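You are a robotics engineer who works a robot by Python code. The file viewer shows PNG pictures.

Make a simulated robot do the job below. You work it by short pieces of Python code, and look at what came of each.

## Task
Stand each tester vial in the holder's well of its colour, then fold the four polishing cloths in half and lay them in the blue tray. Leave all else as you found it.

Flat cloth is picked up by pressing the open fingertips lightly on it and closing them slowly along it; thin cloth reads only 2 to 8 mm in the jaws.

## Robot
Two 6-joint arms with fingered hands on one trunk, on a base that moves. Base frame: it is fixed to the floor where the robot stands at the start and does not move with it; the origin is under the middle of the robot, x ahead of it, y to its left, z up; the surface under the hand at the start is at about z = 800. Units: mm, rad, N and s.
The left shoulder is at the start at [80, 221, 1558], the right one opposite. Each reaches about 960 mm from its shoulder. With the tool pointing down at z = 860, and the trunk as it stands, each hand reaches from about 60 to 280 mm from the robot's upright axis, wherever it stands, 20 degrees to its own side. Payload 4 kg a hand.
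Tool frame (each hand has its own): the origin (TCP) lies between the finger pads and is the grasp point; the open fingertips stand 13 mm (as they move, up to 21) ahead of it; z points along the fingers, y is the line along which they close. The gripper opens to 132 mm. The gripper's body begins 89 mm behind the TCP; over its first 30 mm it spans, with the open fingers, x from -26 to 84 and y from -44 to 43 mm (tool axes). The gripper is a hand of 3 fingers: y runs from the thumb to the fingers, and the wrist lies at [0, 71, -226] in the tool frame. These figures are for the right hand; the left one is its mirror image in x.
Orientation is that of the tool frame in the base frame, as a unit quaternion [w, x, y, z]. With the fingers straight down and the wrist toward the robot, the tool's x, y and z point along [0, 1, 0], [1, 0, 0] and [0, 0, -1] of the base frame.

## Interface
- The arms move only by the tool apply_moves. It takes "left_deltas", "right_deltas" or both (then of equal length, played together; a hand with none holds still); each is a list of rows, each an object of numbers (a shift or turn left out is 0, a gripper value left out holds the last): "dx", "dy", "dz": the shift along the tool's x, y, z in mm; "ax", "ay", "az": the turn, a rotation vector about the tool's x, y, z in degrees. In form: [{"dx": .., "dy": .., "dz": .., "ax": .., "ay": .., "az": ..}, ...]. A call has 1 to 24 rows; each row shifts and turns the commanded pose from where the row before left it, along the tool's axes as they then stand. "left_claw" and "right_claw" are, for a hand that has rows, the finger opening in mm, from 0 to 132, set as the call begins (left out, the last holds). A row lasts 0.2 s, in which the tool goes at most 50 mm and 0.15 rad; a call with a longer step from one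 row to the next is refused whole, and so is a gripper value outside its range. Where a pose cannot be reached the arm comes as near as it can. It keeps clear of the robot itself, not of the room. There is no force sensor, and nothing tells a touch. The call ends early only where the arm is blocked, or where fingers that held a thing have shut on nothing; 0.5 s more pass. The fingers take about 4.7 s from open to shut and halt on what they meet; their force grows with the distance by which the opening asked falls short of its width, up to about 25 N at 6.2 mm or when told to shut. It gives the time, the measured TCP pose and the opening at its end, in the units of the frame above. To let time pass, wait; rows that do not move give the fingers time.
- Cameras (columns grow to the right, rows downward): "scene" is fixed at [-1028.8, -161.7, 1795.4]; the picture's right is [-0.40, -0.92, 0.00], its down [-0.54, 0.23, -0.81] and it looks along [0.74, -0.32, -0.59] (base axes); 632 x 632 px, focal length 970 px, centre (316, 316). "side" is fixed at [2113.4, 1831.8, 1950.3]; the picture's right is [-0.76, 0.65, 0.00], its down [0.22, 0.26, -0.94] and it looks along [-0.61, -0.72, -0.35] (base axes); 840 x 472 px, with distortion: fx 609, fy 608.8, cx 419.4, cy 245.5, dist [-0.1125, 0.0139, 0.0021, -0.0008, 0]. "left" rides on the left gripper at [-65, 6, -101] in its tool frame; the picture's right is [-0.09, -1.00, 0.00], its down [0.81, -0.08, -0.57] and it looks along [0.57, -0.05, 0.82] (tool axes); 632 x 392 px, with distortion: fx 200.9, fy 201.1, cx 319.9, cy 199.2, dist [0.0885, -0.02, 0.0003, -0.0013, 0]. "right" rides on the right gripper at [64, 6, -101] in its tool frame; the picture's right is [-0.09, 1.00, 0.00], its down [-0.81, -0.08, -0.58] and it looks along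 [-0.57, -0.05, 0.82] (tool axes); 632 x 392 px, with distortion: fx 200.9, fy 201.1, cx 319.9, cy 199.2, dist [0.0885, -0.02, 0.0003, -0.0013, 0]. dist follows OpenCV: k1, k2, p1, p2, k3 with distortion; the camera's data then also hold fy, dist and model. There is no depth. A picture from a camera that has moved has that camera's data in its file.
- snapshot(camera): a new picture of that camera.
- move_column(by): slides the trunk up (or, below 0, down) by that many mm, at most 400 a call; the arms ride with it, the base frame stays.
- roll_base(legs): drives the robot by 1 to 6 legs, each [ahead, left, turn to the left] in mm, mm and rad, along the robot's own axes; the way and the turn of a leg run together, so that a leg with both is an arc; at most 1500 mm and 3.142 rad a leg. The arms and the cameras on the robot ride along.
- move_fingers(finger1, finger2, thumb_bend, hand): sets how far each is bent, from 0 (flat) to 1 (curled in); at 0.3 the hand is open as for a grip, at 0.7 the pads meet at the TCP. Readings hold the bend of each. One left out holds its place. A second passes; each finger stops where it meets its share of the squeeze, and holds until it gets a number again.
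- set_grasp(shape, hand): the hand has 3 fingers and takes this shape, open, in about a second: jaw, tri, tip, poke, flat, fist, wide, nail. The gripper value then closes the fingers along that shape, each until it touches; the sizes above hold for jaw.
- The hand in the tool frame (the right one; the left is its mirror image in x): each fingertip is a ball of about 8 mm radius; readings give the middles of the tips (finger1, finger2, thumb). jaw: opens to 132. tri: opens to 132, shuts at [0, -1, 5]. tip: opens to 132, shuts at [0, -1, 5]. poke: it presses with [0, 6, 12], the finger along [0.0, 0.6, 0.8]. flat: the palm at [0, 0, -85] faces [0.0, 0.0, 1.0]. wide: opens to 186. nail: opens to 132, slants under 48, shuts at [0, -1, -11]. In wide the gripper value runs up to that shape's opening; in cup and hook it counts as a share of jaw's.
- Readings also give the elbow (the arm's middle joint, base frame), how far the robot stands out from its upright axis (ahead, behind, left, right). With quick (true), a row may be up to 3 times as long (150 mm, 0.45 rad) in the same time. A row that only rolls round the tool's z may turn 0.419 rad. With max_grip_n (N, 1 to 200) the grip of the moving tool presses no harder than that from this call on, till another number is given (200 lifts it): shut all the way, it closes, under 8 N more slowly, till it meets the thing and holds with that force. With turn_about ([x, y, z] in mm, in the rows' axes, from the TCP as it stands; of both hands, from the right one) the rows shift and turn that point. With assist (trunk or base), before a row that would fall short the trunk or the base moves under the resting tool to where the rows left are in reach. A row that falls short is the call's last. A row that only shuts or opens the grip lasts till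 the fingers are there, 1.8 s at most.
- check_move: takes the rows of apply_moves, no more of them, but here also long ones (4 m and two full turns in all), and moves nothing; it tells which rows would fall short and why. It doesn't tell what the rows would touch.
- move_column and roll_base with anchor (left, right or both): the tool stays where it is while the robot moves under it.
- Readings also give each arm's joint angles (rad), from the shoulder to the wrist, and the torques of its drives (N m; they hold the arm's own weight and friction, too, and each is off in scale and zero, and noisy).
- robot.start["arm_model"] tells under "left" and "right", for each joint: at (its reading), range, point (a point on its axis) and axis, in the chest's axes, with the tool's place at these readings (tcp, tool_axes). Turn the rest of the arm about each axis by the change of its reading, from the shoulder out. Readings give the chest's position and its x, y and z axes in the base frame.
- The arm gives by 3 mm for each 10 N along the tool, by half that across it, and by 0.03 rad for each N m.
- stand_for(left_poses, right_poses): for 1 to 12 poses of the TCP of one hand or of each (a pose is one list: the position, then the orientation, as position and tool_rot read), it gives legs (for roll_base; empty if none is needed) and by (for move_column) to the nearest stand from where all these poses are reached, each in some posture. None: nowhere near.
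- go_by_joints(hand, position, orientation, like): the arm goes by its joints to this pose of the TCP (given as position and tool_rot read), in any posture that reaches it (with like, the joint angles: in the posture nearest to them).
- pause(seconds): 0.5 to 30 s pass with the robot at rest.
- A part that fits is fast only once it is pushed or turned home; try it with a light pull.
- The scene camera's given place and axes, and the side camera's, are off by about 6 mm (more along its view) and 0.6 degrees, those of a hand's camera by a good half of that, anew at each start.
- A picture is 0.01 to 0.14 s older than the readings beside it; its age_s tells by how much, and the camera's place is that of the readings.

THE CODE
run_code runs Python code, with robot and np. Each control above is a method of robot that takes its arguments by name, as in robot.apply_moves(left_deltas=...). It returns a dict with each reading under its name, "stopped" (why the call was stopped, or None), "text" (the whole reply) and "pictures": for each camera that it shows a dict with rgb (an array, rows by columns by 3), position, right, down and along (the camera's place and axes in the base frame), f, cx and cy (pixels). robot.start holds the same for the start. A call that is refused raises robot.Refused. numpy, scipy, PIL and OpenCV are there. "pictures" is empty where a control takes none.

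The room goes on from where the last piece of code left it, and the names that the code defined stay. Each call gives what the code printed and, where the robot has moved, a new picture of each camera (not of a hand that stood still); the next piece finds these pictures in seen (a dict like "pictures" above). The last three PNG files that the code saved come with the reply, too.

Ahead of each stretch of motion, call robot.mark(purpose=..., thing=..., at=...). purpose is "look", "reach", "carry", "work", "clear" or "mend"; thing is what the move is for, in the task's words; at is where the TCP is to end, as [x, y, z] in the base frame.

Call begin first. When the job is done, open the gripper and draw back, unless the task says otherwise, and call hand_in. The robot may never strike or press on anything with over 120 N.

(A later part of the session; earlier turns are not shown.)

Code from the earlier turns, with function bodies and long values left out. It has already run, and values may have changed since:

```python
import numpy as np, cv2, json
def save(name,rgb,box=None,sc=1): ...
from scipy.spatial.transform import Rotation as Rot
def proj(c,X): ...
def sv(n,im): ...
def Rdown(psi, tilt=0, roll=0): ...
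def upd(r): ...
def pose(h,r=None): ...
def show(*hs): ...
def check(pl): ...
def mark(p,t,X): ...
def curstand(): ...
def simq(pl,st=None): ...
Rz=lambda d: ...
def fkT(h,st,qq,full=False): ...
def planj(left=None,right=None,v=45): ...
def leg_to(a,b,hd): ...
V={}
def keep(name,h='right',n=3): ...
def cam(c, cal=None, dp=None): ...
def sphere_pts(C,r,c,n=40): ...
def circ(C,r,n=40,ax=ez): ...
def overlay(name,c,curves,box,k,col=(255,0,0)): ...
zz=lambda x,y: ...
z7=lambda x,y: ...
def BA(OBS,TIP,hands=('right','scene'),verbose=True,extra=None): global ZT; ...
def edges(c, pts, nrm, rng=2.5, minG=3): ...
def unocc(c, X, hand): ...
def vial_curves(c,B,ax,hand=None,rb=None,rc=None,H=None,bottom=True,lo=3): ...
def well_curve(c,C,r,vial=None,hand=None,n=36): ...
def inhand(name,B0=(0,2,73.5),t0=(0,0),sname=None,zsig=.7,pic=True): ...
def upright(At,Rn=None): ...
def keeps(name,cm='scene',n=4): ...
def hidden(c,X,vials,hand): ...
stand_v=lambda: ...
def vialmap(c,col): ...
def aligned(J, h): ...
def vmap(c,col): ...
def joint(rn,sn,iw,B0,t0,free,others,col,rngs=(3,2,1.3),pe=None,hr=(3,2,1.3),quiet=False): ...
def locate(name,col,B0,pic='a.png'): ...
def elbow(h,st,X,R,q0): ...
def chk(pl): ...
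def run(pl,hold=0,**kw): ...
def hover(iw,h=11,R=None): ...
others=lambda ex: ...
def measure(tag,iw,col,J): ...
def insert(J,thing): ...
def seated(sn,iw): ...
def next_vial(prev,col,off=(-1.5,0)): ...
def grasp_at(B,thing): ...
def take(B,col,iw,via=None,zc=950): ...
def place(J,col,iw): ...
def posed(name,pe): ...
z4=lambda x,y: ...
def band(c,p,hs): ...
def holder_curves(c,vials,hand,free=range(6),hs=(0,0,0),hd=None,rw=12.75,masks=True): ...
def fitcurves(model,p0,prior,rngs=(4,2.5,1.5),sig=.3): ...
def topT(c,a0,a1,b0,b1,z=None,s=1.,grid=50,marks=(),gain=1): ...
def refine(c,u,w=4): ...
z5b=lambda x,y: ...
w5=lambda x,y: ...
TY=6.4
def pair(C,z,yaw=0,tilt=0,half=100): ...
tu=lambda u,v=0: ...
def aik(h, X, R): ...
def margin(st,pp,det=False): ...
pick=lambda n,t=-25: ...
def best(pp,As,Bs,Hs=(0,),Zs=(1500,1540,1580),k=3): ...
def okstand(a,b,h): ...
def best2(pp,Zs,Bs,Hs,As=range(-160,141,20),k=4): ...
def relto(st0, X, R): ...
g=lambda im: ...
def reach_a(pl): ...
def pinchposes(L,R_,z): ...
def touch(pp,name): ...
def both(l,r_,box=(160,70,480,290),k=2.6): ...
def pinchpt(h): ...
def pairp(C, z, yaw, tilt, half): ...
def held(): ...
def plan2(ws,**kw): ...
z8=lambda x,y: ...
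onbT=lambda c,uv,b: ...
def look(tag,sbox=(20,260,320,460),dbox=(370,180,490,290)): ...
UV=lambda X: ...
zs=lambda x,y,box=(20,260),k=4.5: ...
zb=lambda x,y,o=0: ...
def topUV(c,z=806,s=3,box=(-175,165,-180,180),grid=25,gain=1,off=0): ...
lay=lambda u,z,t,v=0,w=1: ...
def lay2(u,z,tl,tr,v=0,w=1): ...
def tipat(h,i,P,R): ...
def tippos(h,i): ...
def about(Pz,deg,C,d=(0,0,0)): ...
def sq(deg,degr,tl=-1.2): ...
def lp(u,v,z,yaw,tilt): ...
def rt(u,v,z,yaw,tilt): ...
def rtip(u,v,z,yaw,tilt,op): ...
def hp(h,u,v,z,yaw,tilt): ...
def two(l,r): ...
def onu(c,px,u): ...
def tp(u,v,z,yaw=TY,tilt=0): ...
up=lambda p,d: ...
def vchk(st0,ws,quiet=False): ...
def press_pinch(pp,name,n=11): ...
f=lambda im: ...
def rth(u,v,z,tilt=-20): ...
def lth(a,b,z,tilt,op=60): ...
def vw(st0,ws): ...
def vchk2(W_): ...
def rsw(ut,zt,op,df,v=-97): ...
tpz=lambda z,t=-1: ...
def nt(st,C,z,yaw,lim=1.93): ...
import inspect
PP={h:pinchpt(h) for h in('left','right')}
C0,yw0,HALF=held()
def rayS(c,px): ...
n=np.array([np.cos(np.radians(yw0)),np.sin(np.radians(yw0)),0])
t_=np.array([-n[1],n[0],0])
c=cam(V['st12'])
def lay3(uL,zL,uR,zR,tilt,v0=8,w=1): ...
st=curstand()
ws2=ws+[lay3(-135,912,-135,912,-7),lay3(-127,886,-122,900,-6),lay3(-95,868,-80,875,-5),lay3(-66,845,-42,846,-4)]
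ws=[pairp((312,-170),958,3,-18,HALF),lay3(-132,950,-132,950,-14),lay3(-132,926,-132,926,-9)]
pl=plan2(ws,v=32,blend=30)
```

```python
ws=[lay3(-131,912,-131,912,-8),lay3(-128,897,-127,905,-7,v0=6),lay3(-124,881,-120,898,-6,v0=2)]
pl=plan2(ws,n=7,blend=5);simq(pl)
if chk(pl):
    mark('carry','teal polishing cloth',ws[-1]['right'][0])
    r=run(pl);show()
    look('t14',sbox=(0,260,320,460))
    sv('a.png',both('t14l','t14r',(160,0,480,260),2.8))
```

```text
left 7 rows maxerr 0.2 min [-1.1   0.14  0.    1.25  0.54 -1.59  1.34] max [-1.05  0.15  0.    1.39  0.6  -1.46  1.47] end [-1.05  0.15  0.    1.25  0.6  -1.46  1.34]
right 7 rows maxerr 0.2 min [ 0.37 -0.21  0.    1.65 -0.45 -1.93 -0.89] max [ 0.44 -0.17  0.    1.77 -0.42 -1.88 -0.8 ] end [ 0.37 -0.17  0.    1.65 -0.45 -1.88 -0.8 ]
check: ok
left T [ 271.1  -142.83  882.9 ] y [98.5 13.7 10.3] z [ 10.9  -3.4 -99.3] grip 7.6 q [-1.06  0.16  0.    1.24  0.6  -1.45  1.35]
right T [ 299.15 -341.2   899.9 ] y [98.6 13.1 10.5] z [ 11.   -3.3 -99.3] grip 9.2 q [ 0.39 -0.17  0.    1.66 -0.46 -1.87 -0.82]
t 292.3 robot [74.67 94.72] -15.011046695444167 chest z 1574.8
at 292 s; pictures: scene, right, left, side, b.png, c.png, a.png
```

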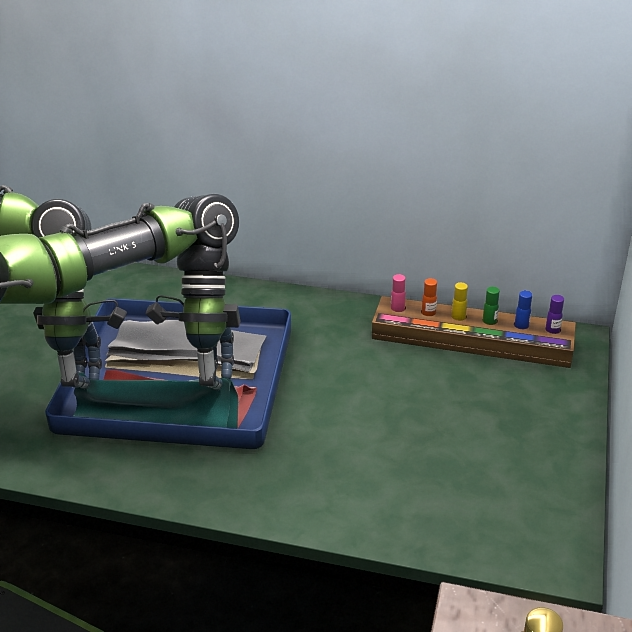

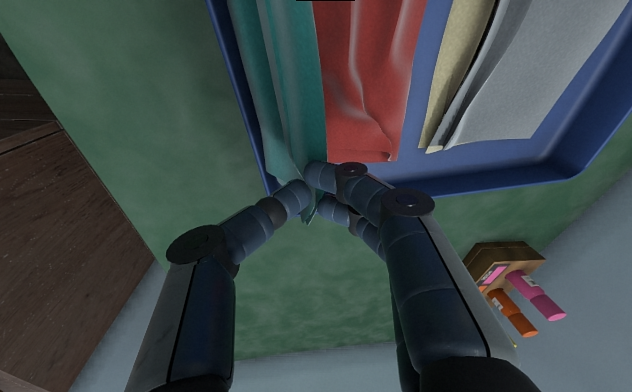

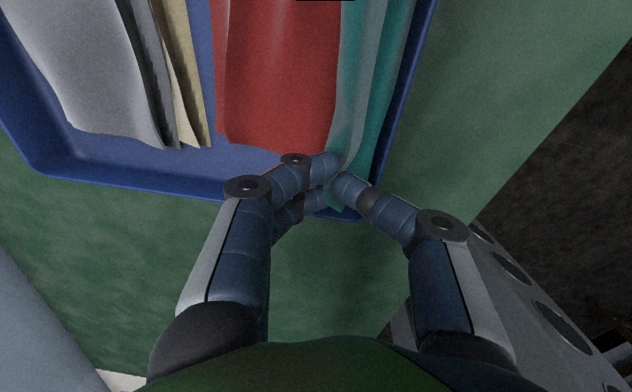

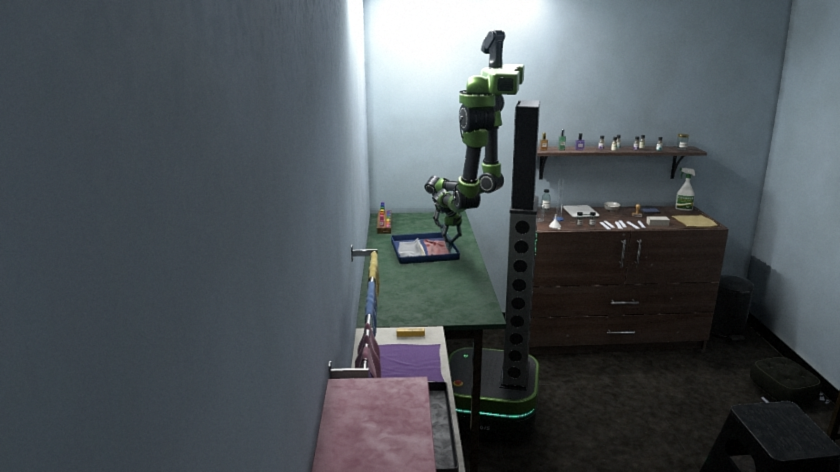

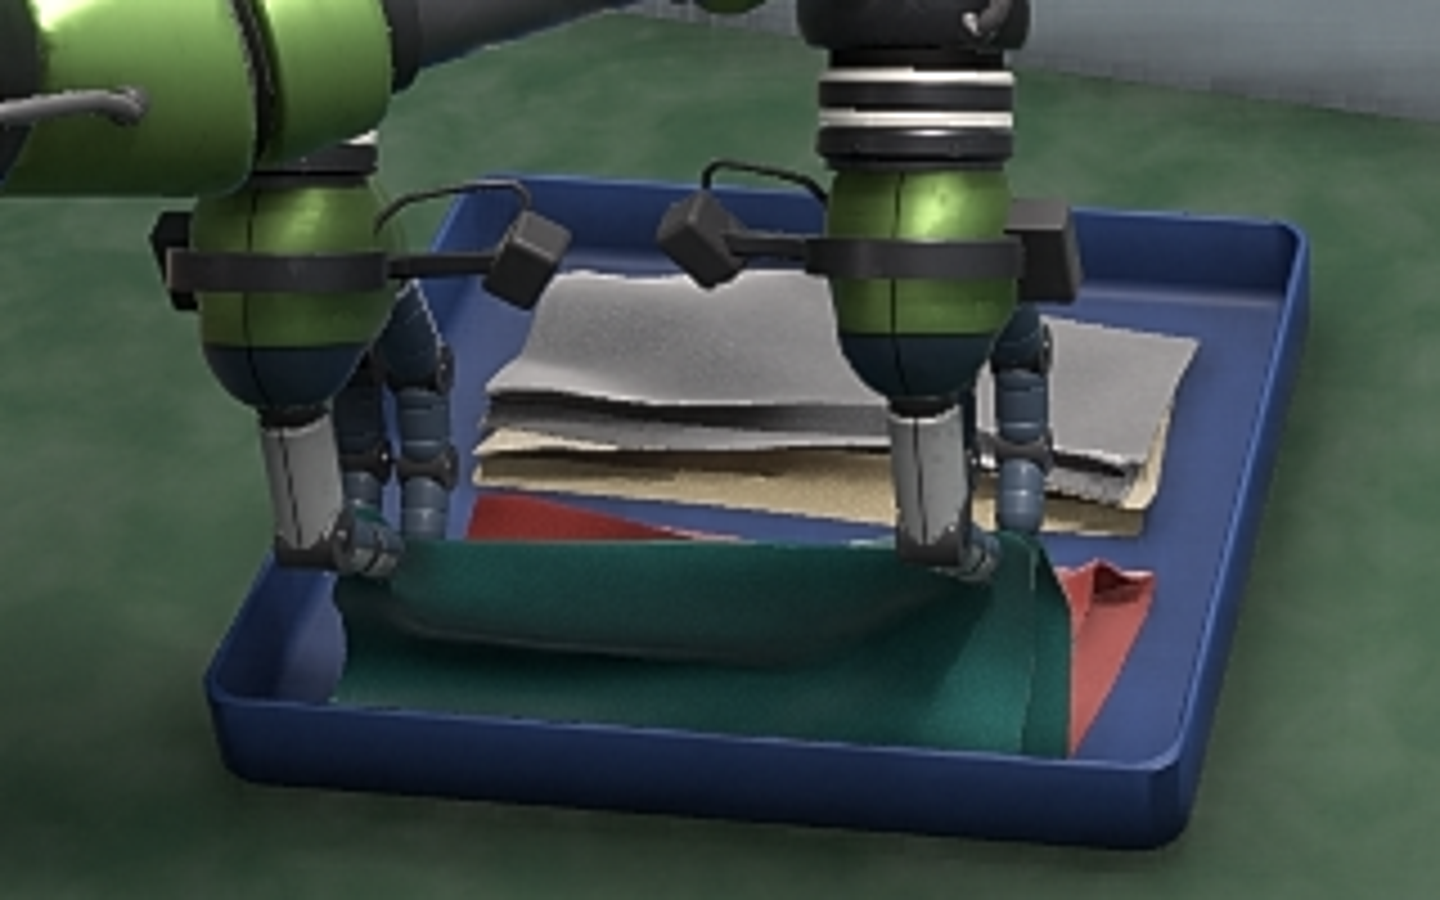

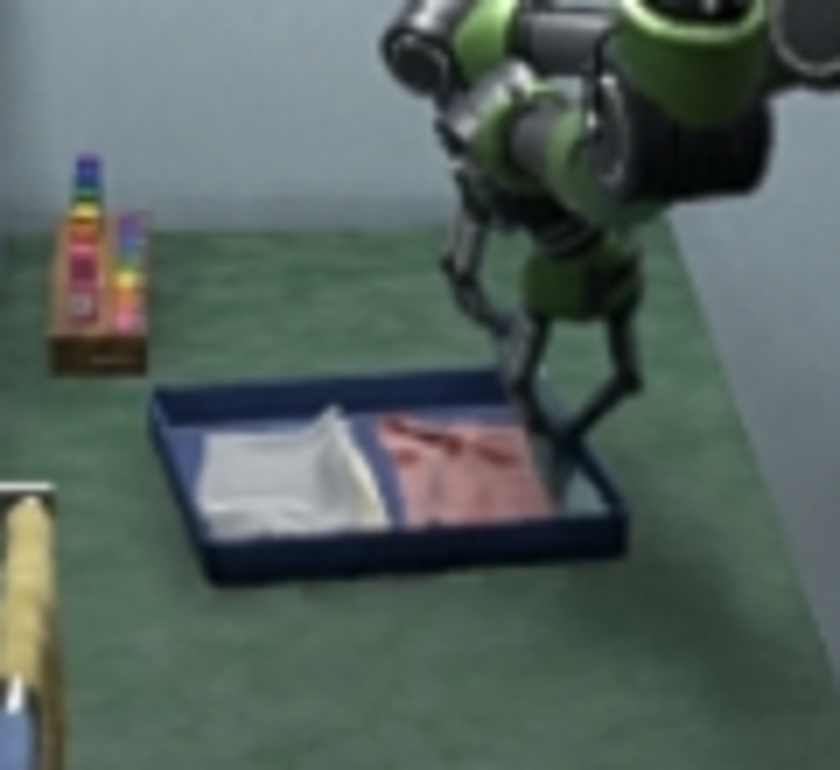

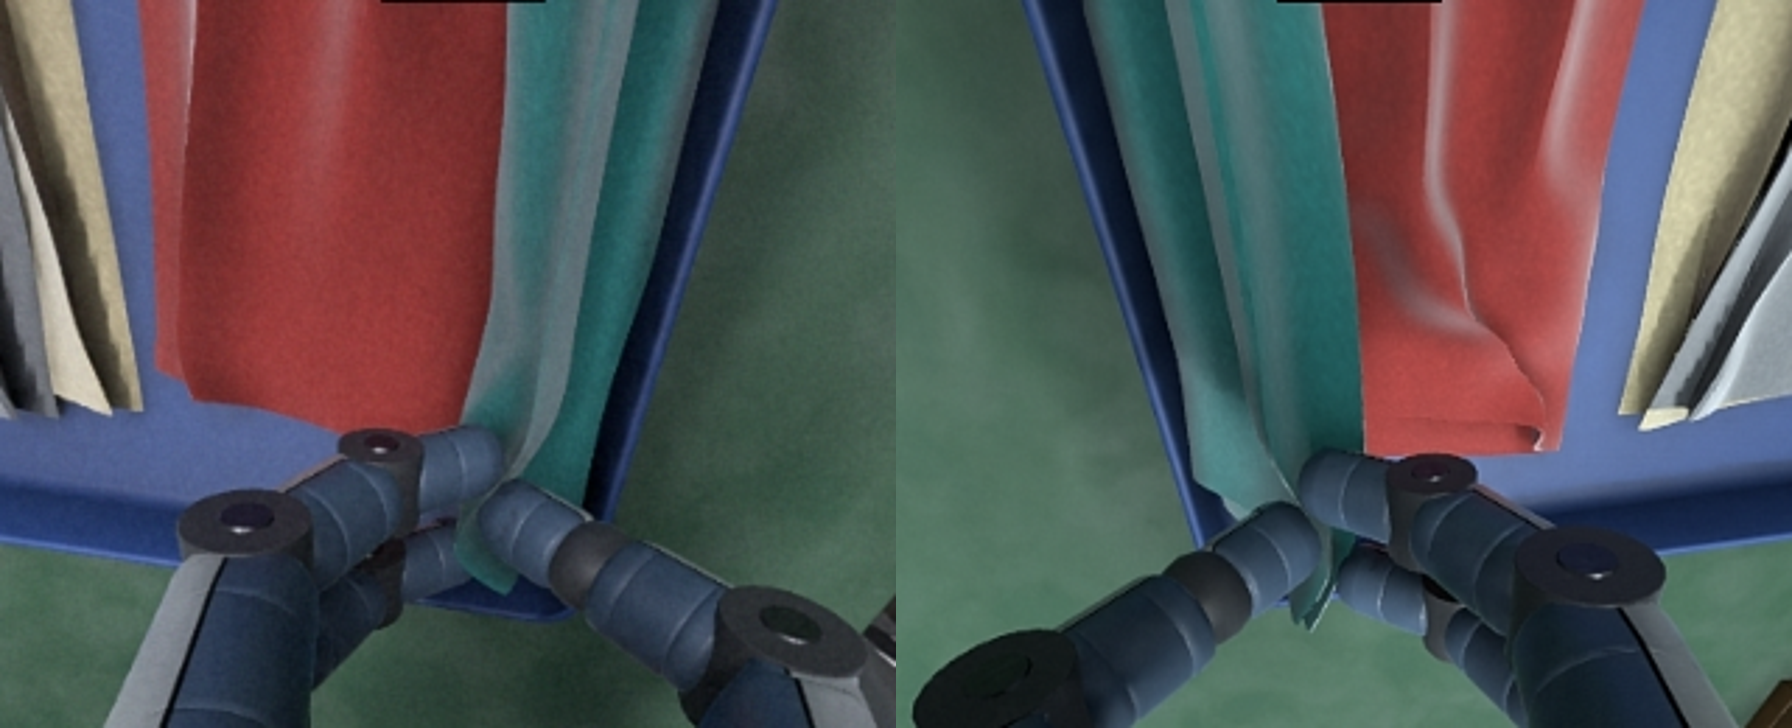

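```python
ws=[lay3(-104,864,-96,878,-5,v0=0),lay3(-86,849,-71,857,-4,v0=-1),lay3(-73,838,-54,843,-3,v0=-2)]
pl=plan2(ws,n=7,blend=8);simq(pl)
if chk(pl):
    mark('carry','teal polishing cloth',ws[-1]['right'][0])
    r=run(pl);show()
    look('t15',sbox=(0,260,320,460))
    sv('a.png',both('t15l','t15r',(140,0,500,280),2.5))
```

```text
left 7 rows maxerr 0.2 min [-1.04  0.16  0.    0.93  0.61 -1.45  1.19] max [-0.91  0.28  0.    1.22  0.65 -1.38  1.33] end [-0.91  0.28  0.    0.93  0.65 -1.38  1.19]
right 7 rows maxerr 0.1 min [ 0.24 -0.16  0.    1.24 -0.45 -1.88 -0.78] max [ 0.36  0.05  0.    1.62 -0.42 -1.79 -0.69] end [ 0.24  0.05  0.    1.24 -0.42 -1.79 -0.69]
check: ok
left T [ 322.04 -142.37  840.5 ] y [97.8 20.3  5.3] z [  5.5  -0.6 -99.8] grip 7.6 q [-0.93  0.28  0.    0.93  0.65 -1.37  1.21]
right T [ 365.89 -338.38  845.6 ] y [97.7 20.6  5.2] z [  5.5  -0.8 -99.8] grip 9.2 q [ 0.26  0.04  0.    1.27 -0.44 -1.78 -0.71]
t 294.2 robot [74.67 94.72] -15.011046695444167 chest z 1574.8
at 294 s; pictures: scene, right, left, side, b.png, c.png, a.png
```

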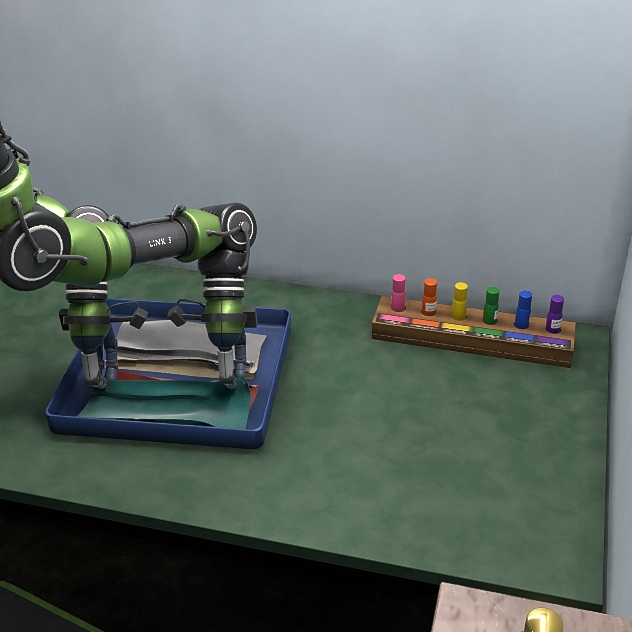

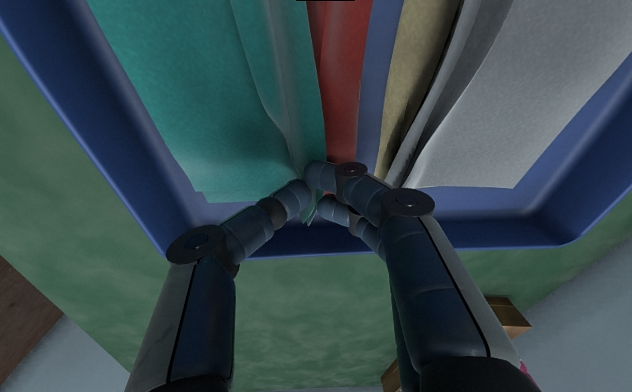

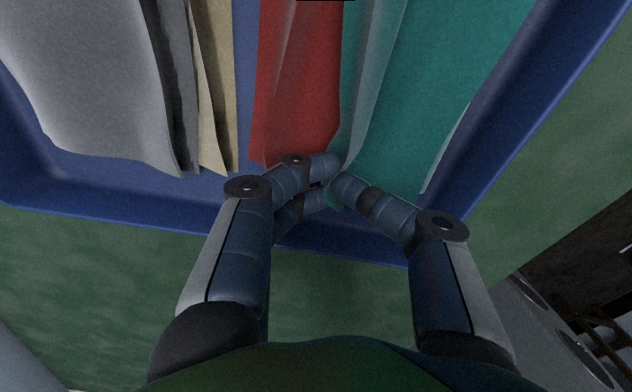

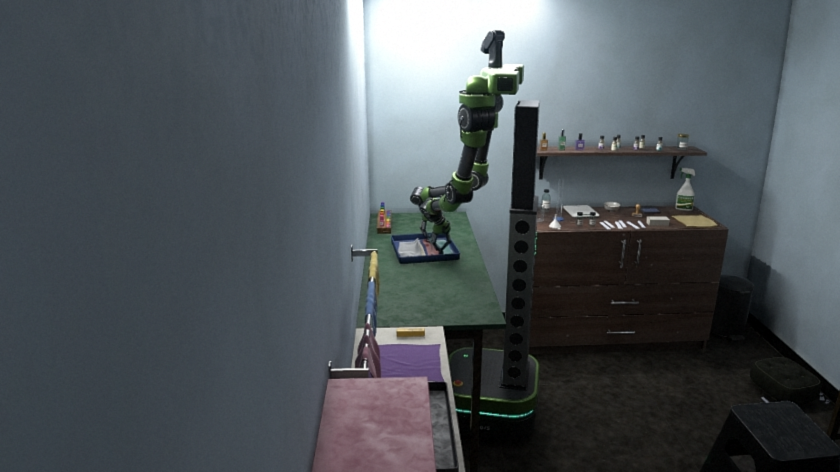

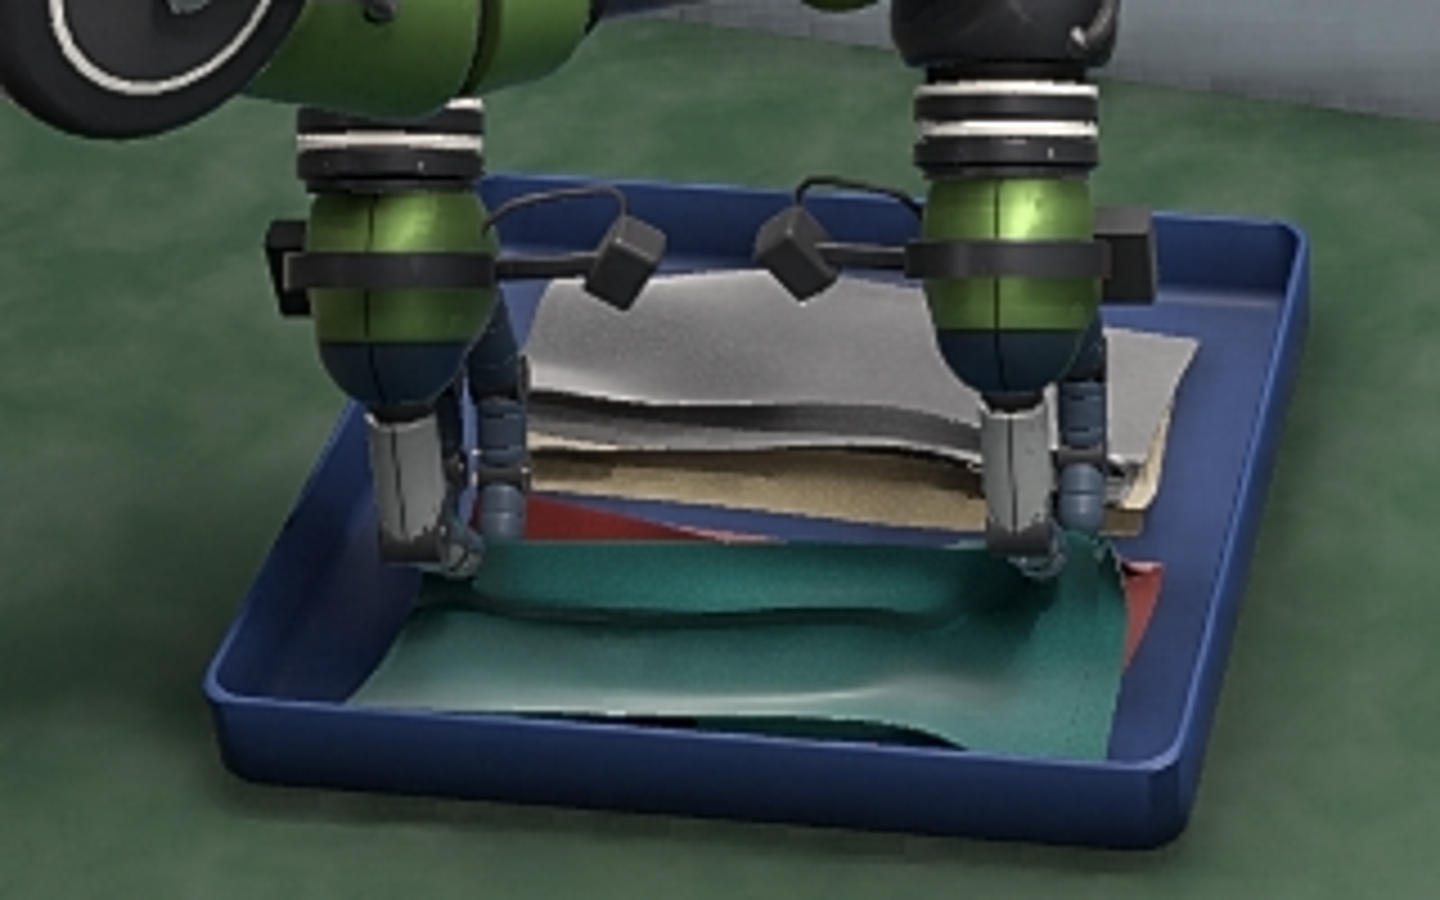

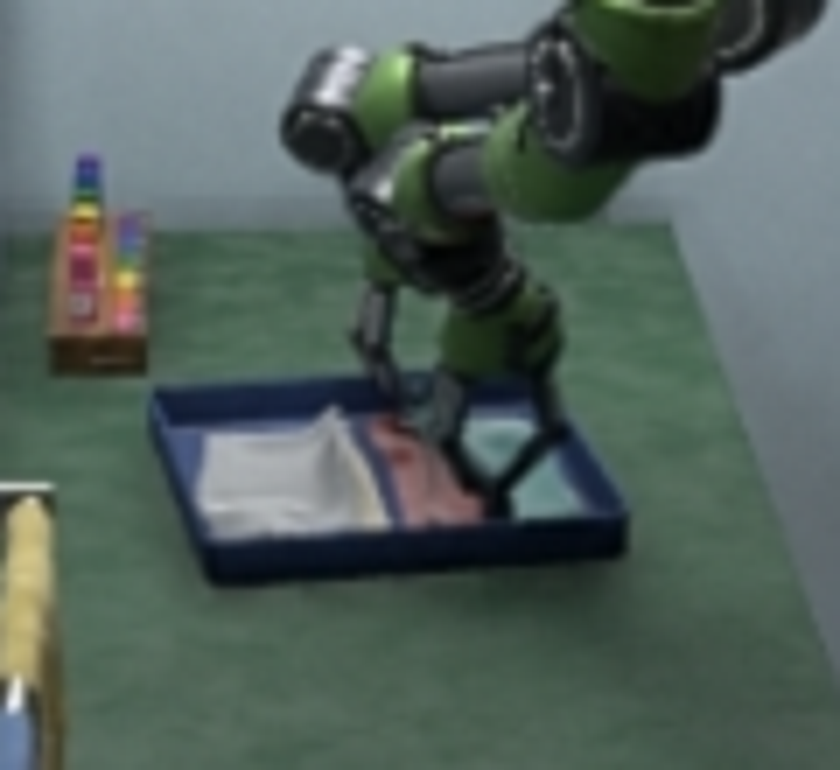

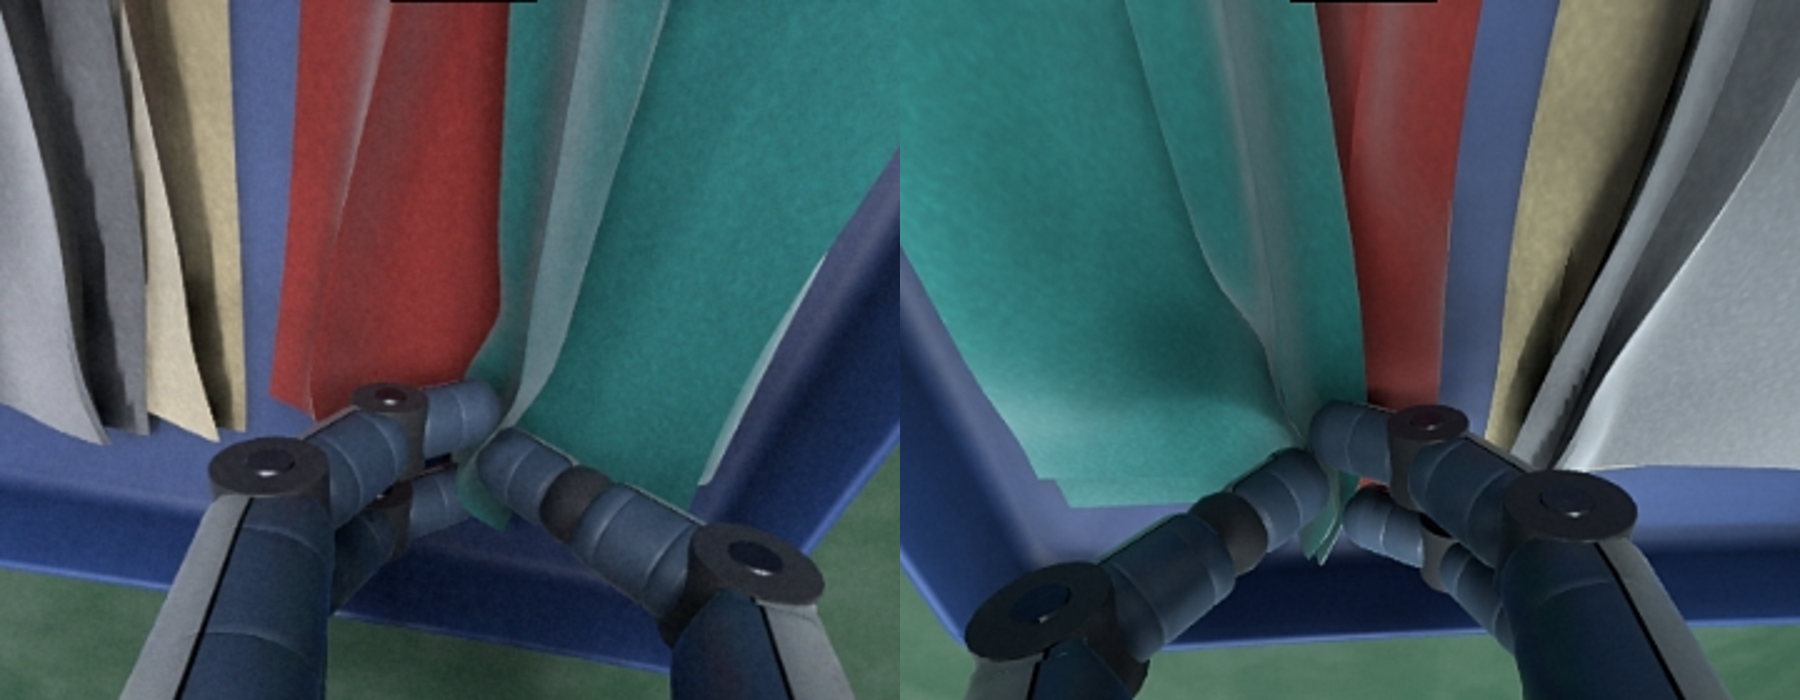

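```python
sv('a.png',np.hstack([topUV(cam(V['t15l']),z=809,s=4,box=(-170,30,20,170),grid=20,gain=1.4),topUV(cam(V['t15r']),z=809,s=4,box=(-170,30,-170,-20),grid=20,gain=1.3)]))
save('b.png',V['st15']['rgb']*1.3,(60,360,280,440),7)
```

```text
at 294 s; pictures: a.png, b.png
```

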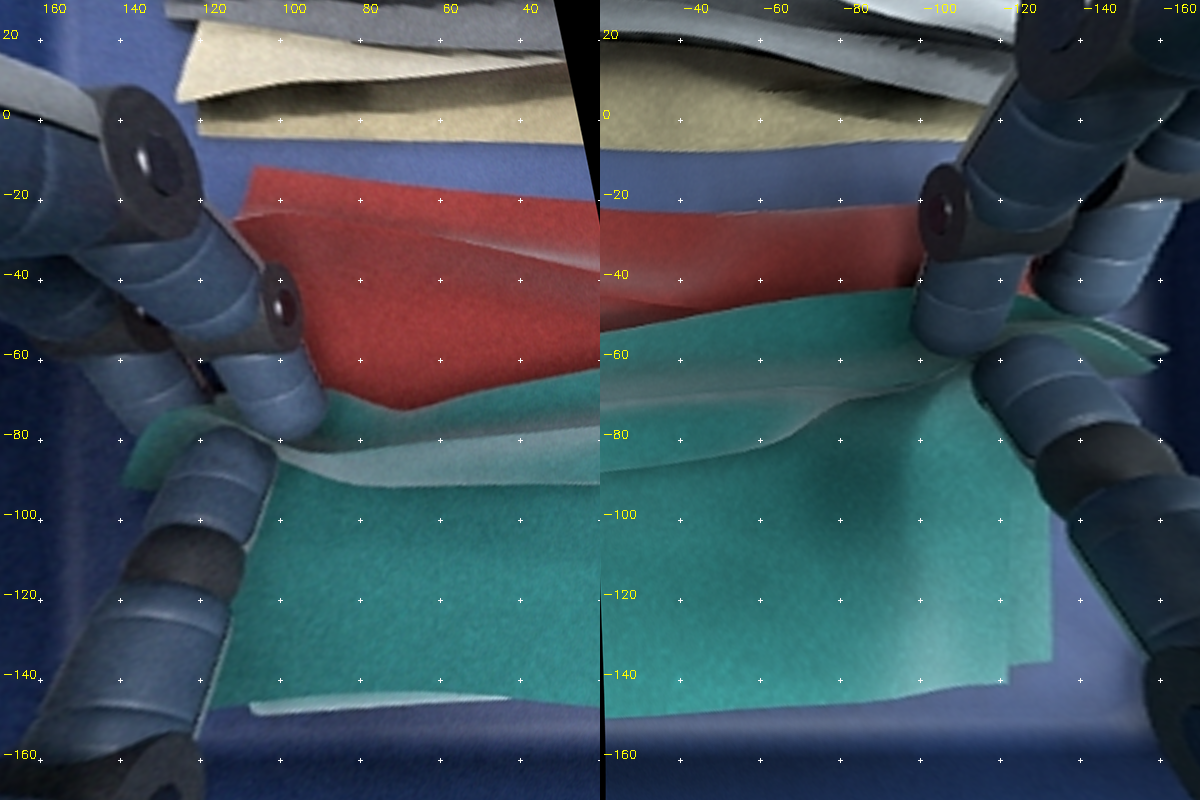

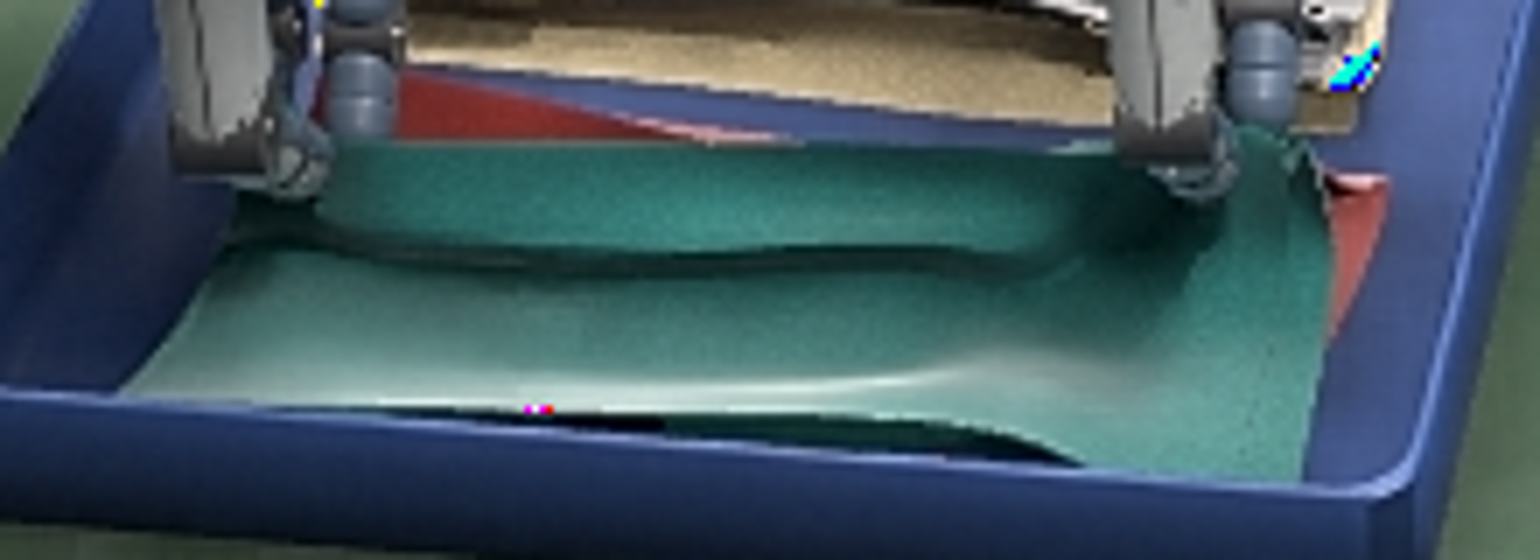

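```python
ws=[lay3(-62,839,-41,843,-2,v0=-2,w=2)]
pl=plan2(ws,n=4);simq(pl)
if chk(pl):
    mark('carry','teal polishing cloth',ws[-1]['right'][0])
    r=run(pl);show()
    look('t16',sbox=(0,260,320,460))
    sv('a.png',both('t16l','t16r',(140,0,500,280),2.5))
    sv('c.png',np.hstack([topUV(cam(V['t16l']),z=809,s=4,box=(-170,30,20,170),grid=20,gain=1.4),topUV(cam(V['t16r']),z=809,s=4,box=(-170,30,-170,-20),grid=20,gain=1.3)]))
```

```text
left 4 rows maxerr 0.2 min [-0.91  0.28  0.    0.91  0.65 -1.4   1.17] max [-0.88  0.29  0.    0.93  0.66 -1.39  1.19] end [-0.88  0.29  0.    0.91  0.66 -1.4   1.17]
right 4 rows maxerr 0.2 min [ 0.22  0.06  0.    1.19 -0.43 -1.8  -0.69] max [ 0.24  0.09  0.    1.24 -0.42 -1.79 -0.68] end [ 0.22  0.09  0.    1.19 -0.42 -1.8  -0.68]
check: ok
left T [ 333.64 -139.44  841.1 ] y [97.6 21.3  3.8] z [  4.   -0.6 -99.9] grip 7.3 q [-0.9   0.29  0.    0.92  0.66 -1.39  1.19]
right T [ 378.48 -337.09  844.8 ] y [97.6 21.7  3.2] z [  3.2   0.1 -99.9] grip 9.2 q [ 0.24  0.09  0.    1.2  -0.43 -1.8  -0.7 ]
t 295.3 robot [74.67 94.72] -15.011046695444167 chest z 1574.8
at 295 s; pictures: scene, right, left, side, b.png, a.png, c.png
```

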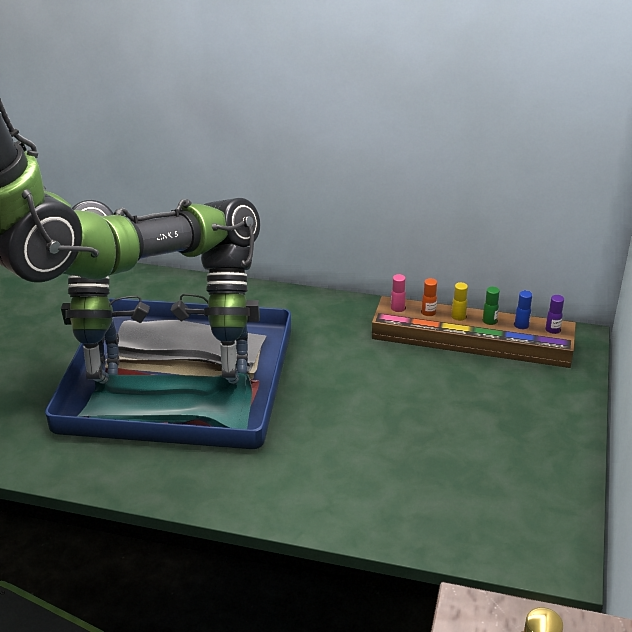

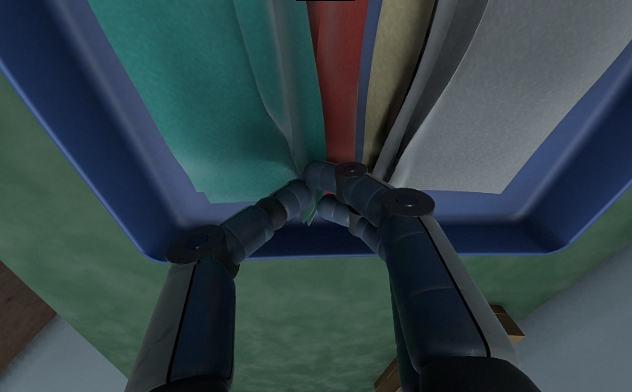

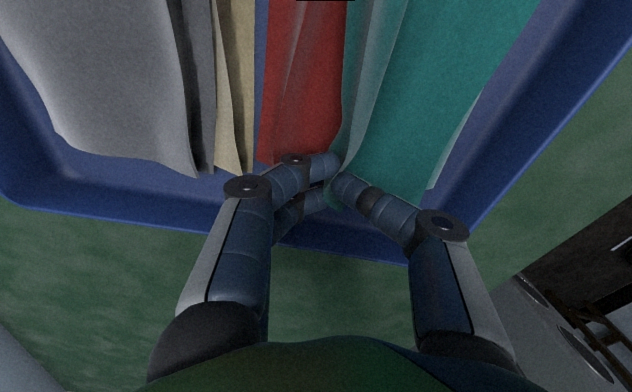

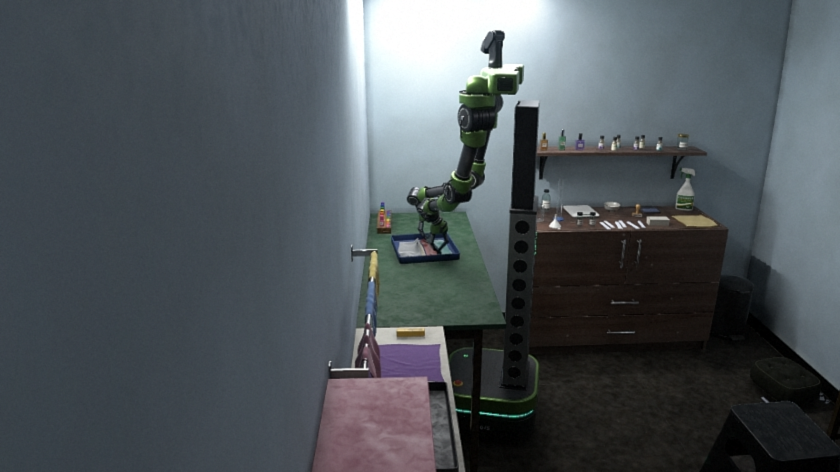

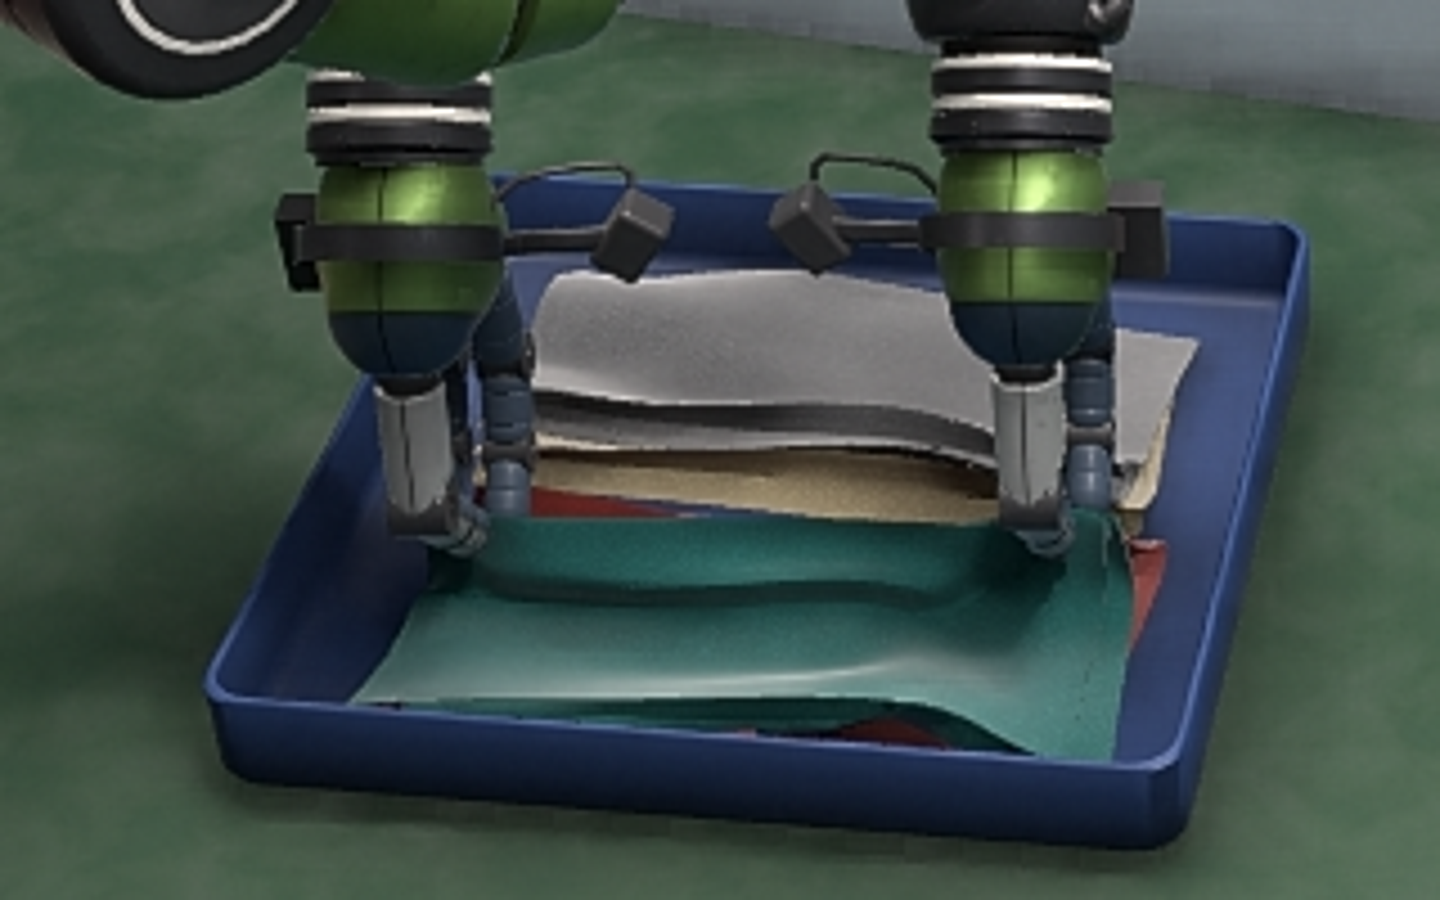

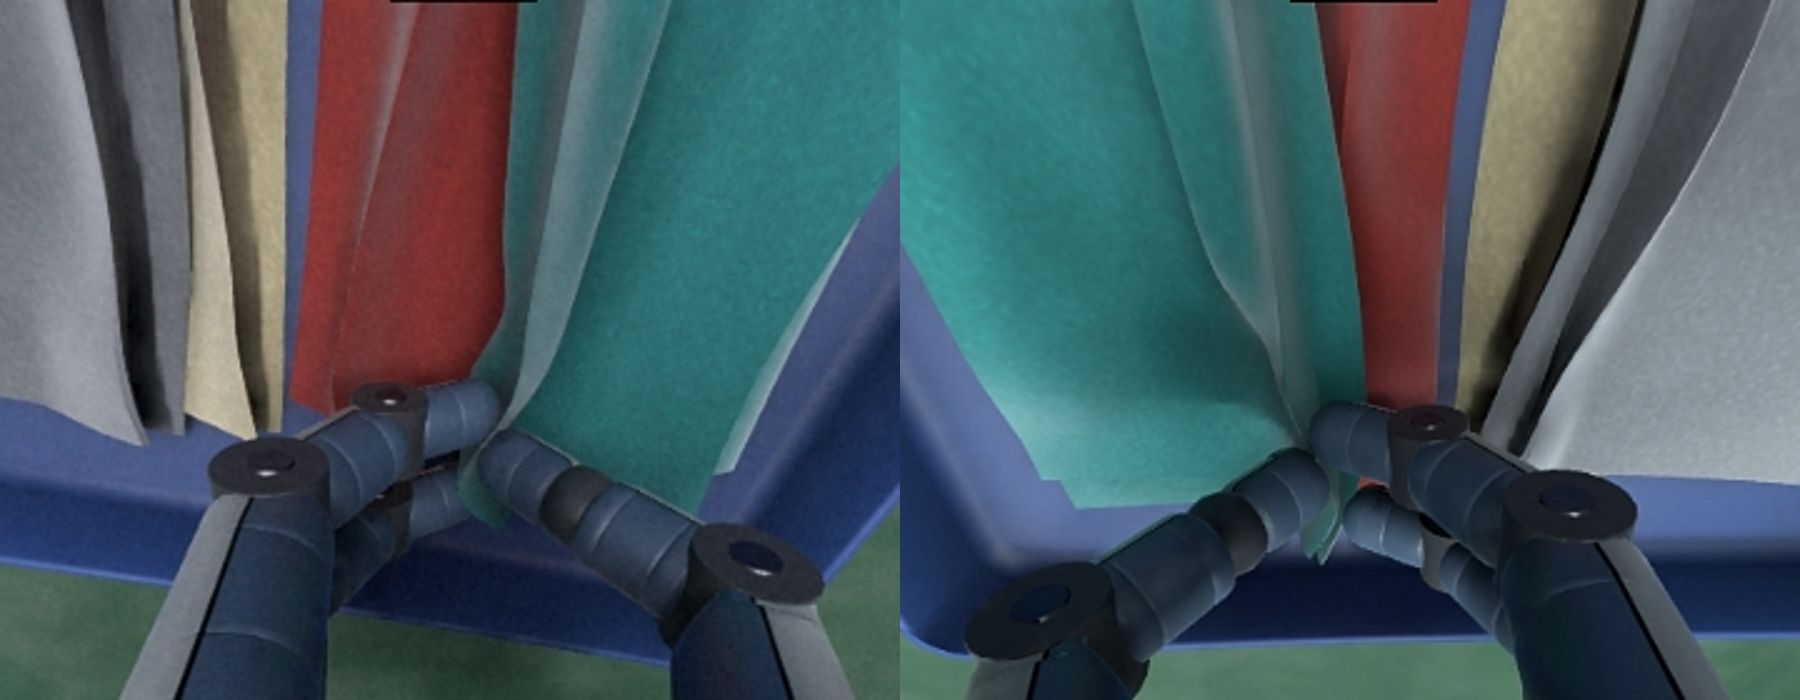

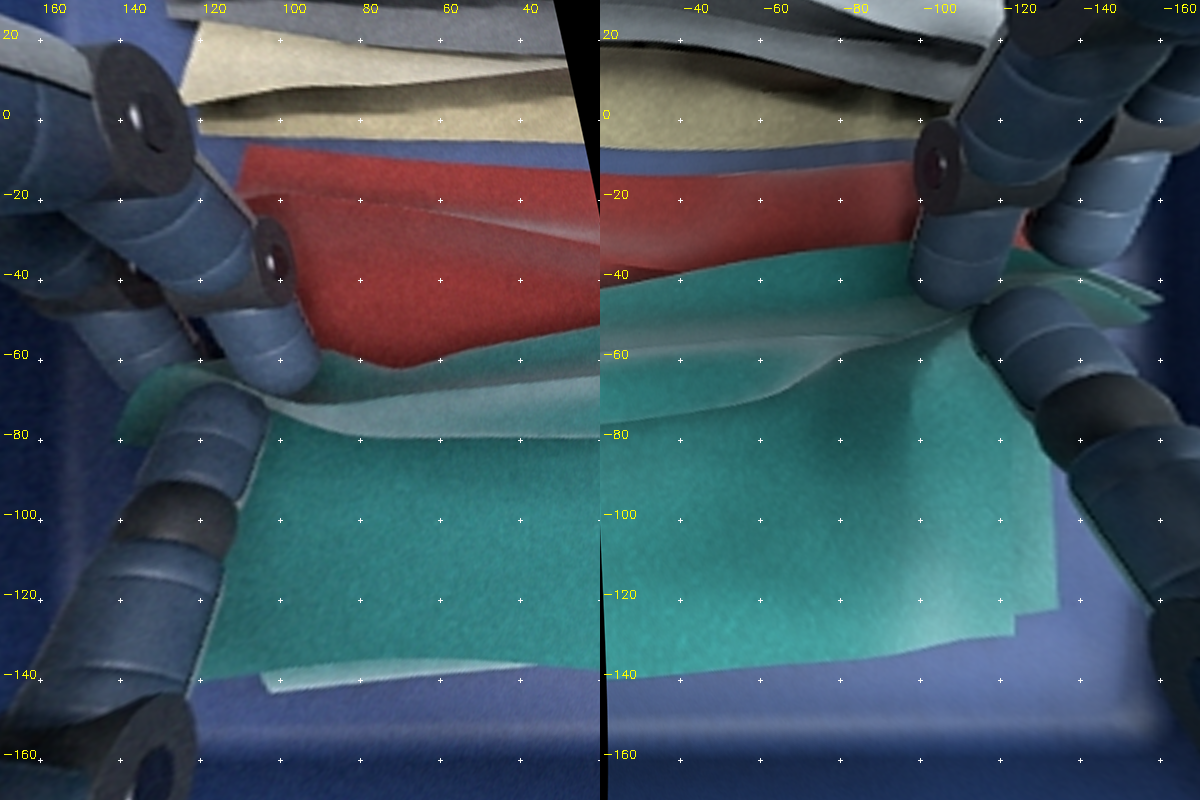

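```python
ud=np.r_[Rz(TY)[:2,0],0]
P0={h:pose(h) for h in('left','right')}
steps=[(1.5,.5),(4.5,2),(8,4),(11,8),(14,14),(16,25),(17,44),(17,66),(17,80)]
pl={h:[(P0[h][0]+ud*du+[0,0,dz],Rot.from_rotvec(Rz(TY)[:,1]*np.radians(-3*dz/80)).as_matrix()@P0[h][1]) for du,dz in steps] for h in P0}
simq(pl)
if chk(pl):
    mark('clear','teal polishing cloth',pl['right'][-1][0])
    r=run(pl,left_claw=44,right_claw=44);show()
    look('t17',sbox=(0,260,320,460))
    sv('a.png',both('t17l','t17r',(140,0,500,280),2.5))
```

```text
left 9 rows maxerr 0.1 min [-0.88  0.2   0.    0.92  0.6  -1.62  1.17] max [-0.86  0.29  0.    1.29  0.66 -1.4   1.33] end [-0.87  0.2   0.    1.29  0.6  -1.62  1.33]
right 9 rows maxerr 0.2 min [ 0.2   0.04  0.    1.18 -0.42 -2.   -0.78] max [ 0.22  0.11  0.    1.5  -0.42 -1.8  -0.68] end [ 0.21  0.04  0.    1.5  -0.42 -2.   -0.78]
check: ok
left T [ 350.71 -133.47  920.2 ] y [97.4 21.1  8.6] z [  8.8   0.2 -99.6] grip 43.9 q [-0.88  0.2   0.    1.3   0.6  -1.62  1.34]
right T [ 397.55 -333.25  925.4 ] y [97.3 21.4  8.7] z [  8.9  -0.1 -99.6] grip 43.6 q [ 0.22  0.04  0.    1.52 -0.43 -2.   -0.78]
t 298.3 robot [74.67 94.72] -15.011046695444167 chest z 1574.8
at 298 s; pictures: scene, right, left, side, b.png, c.png, a.png
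```

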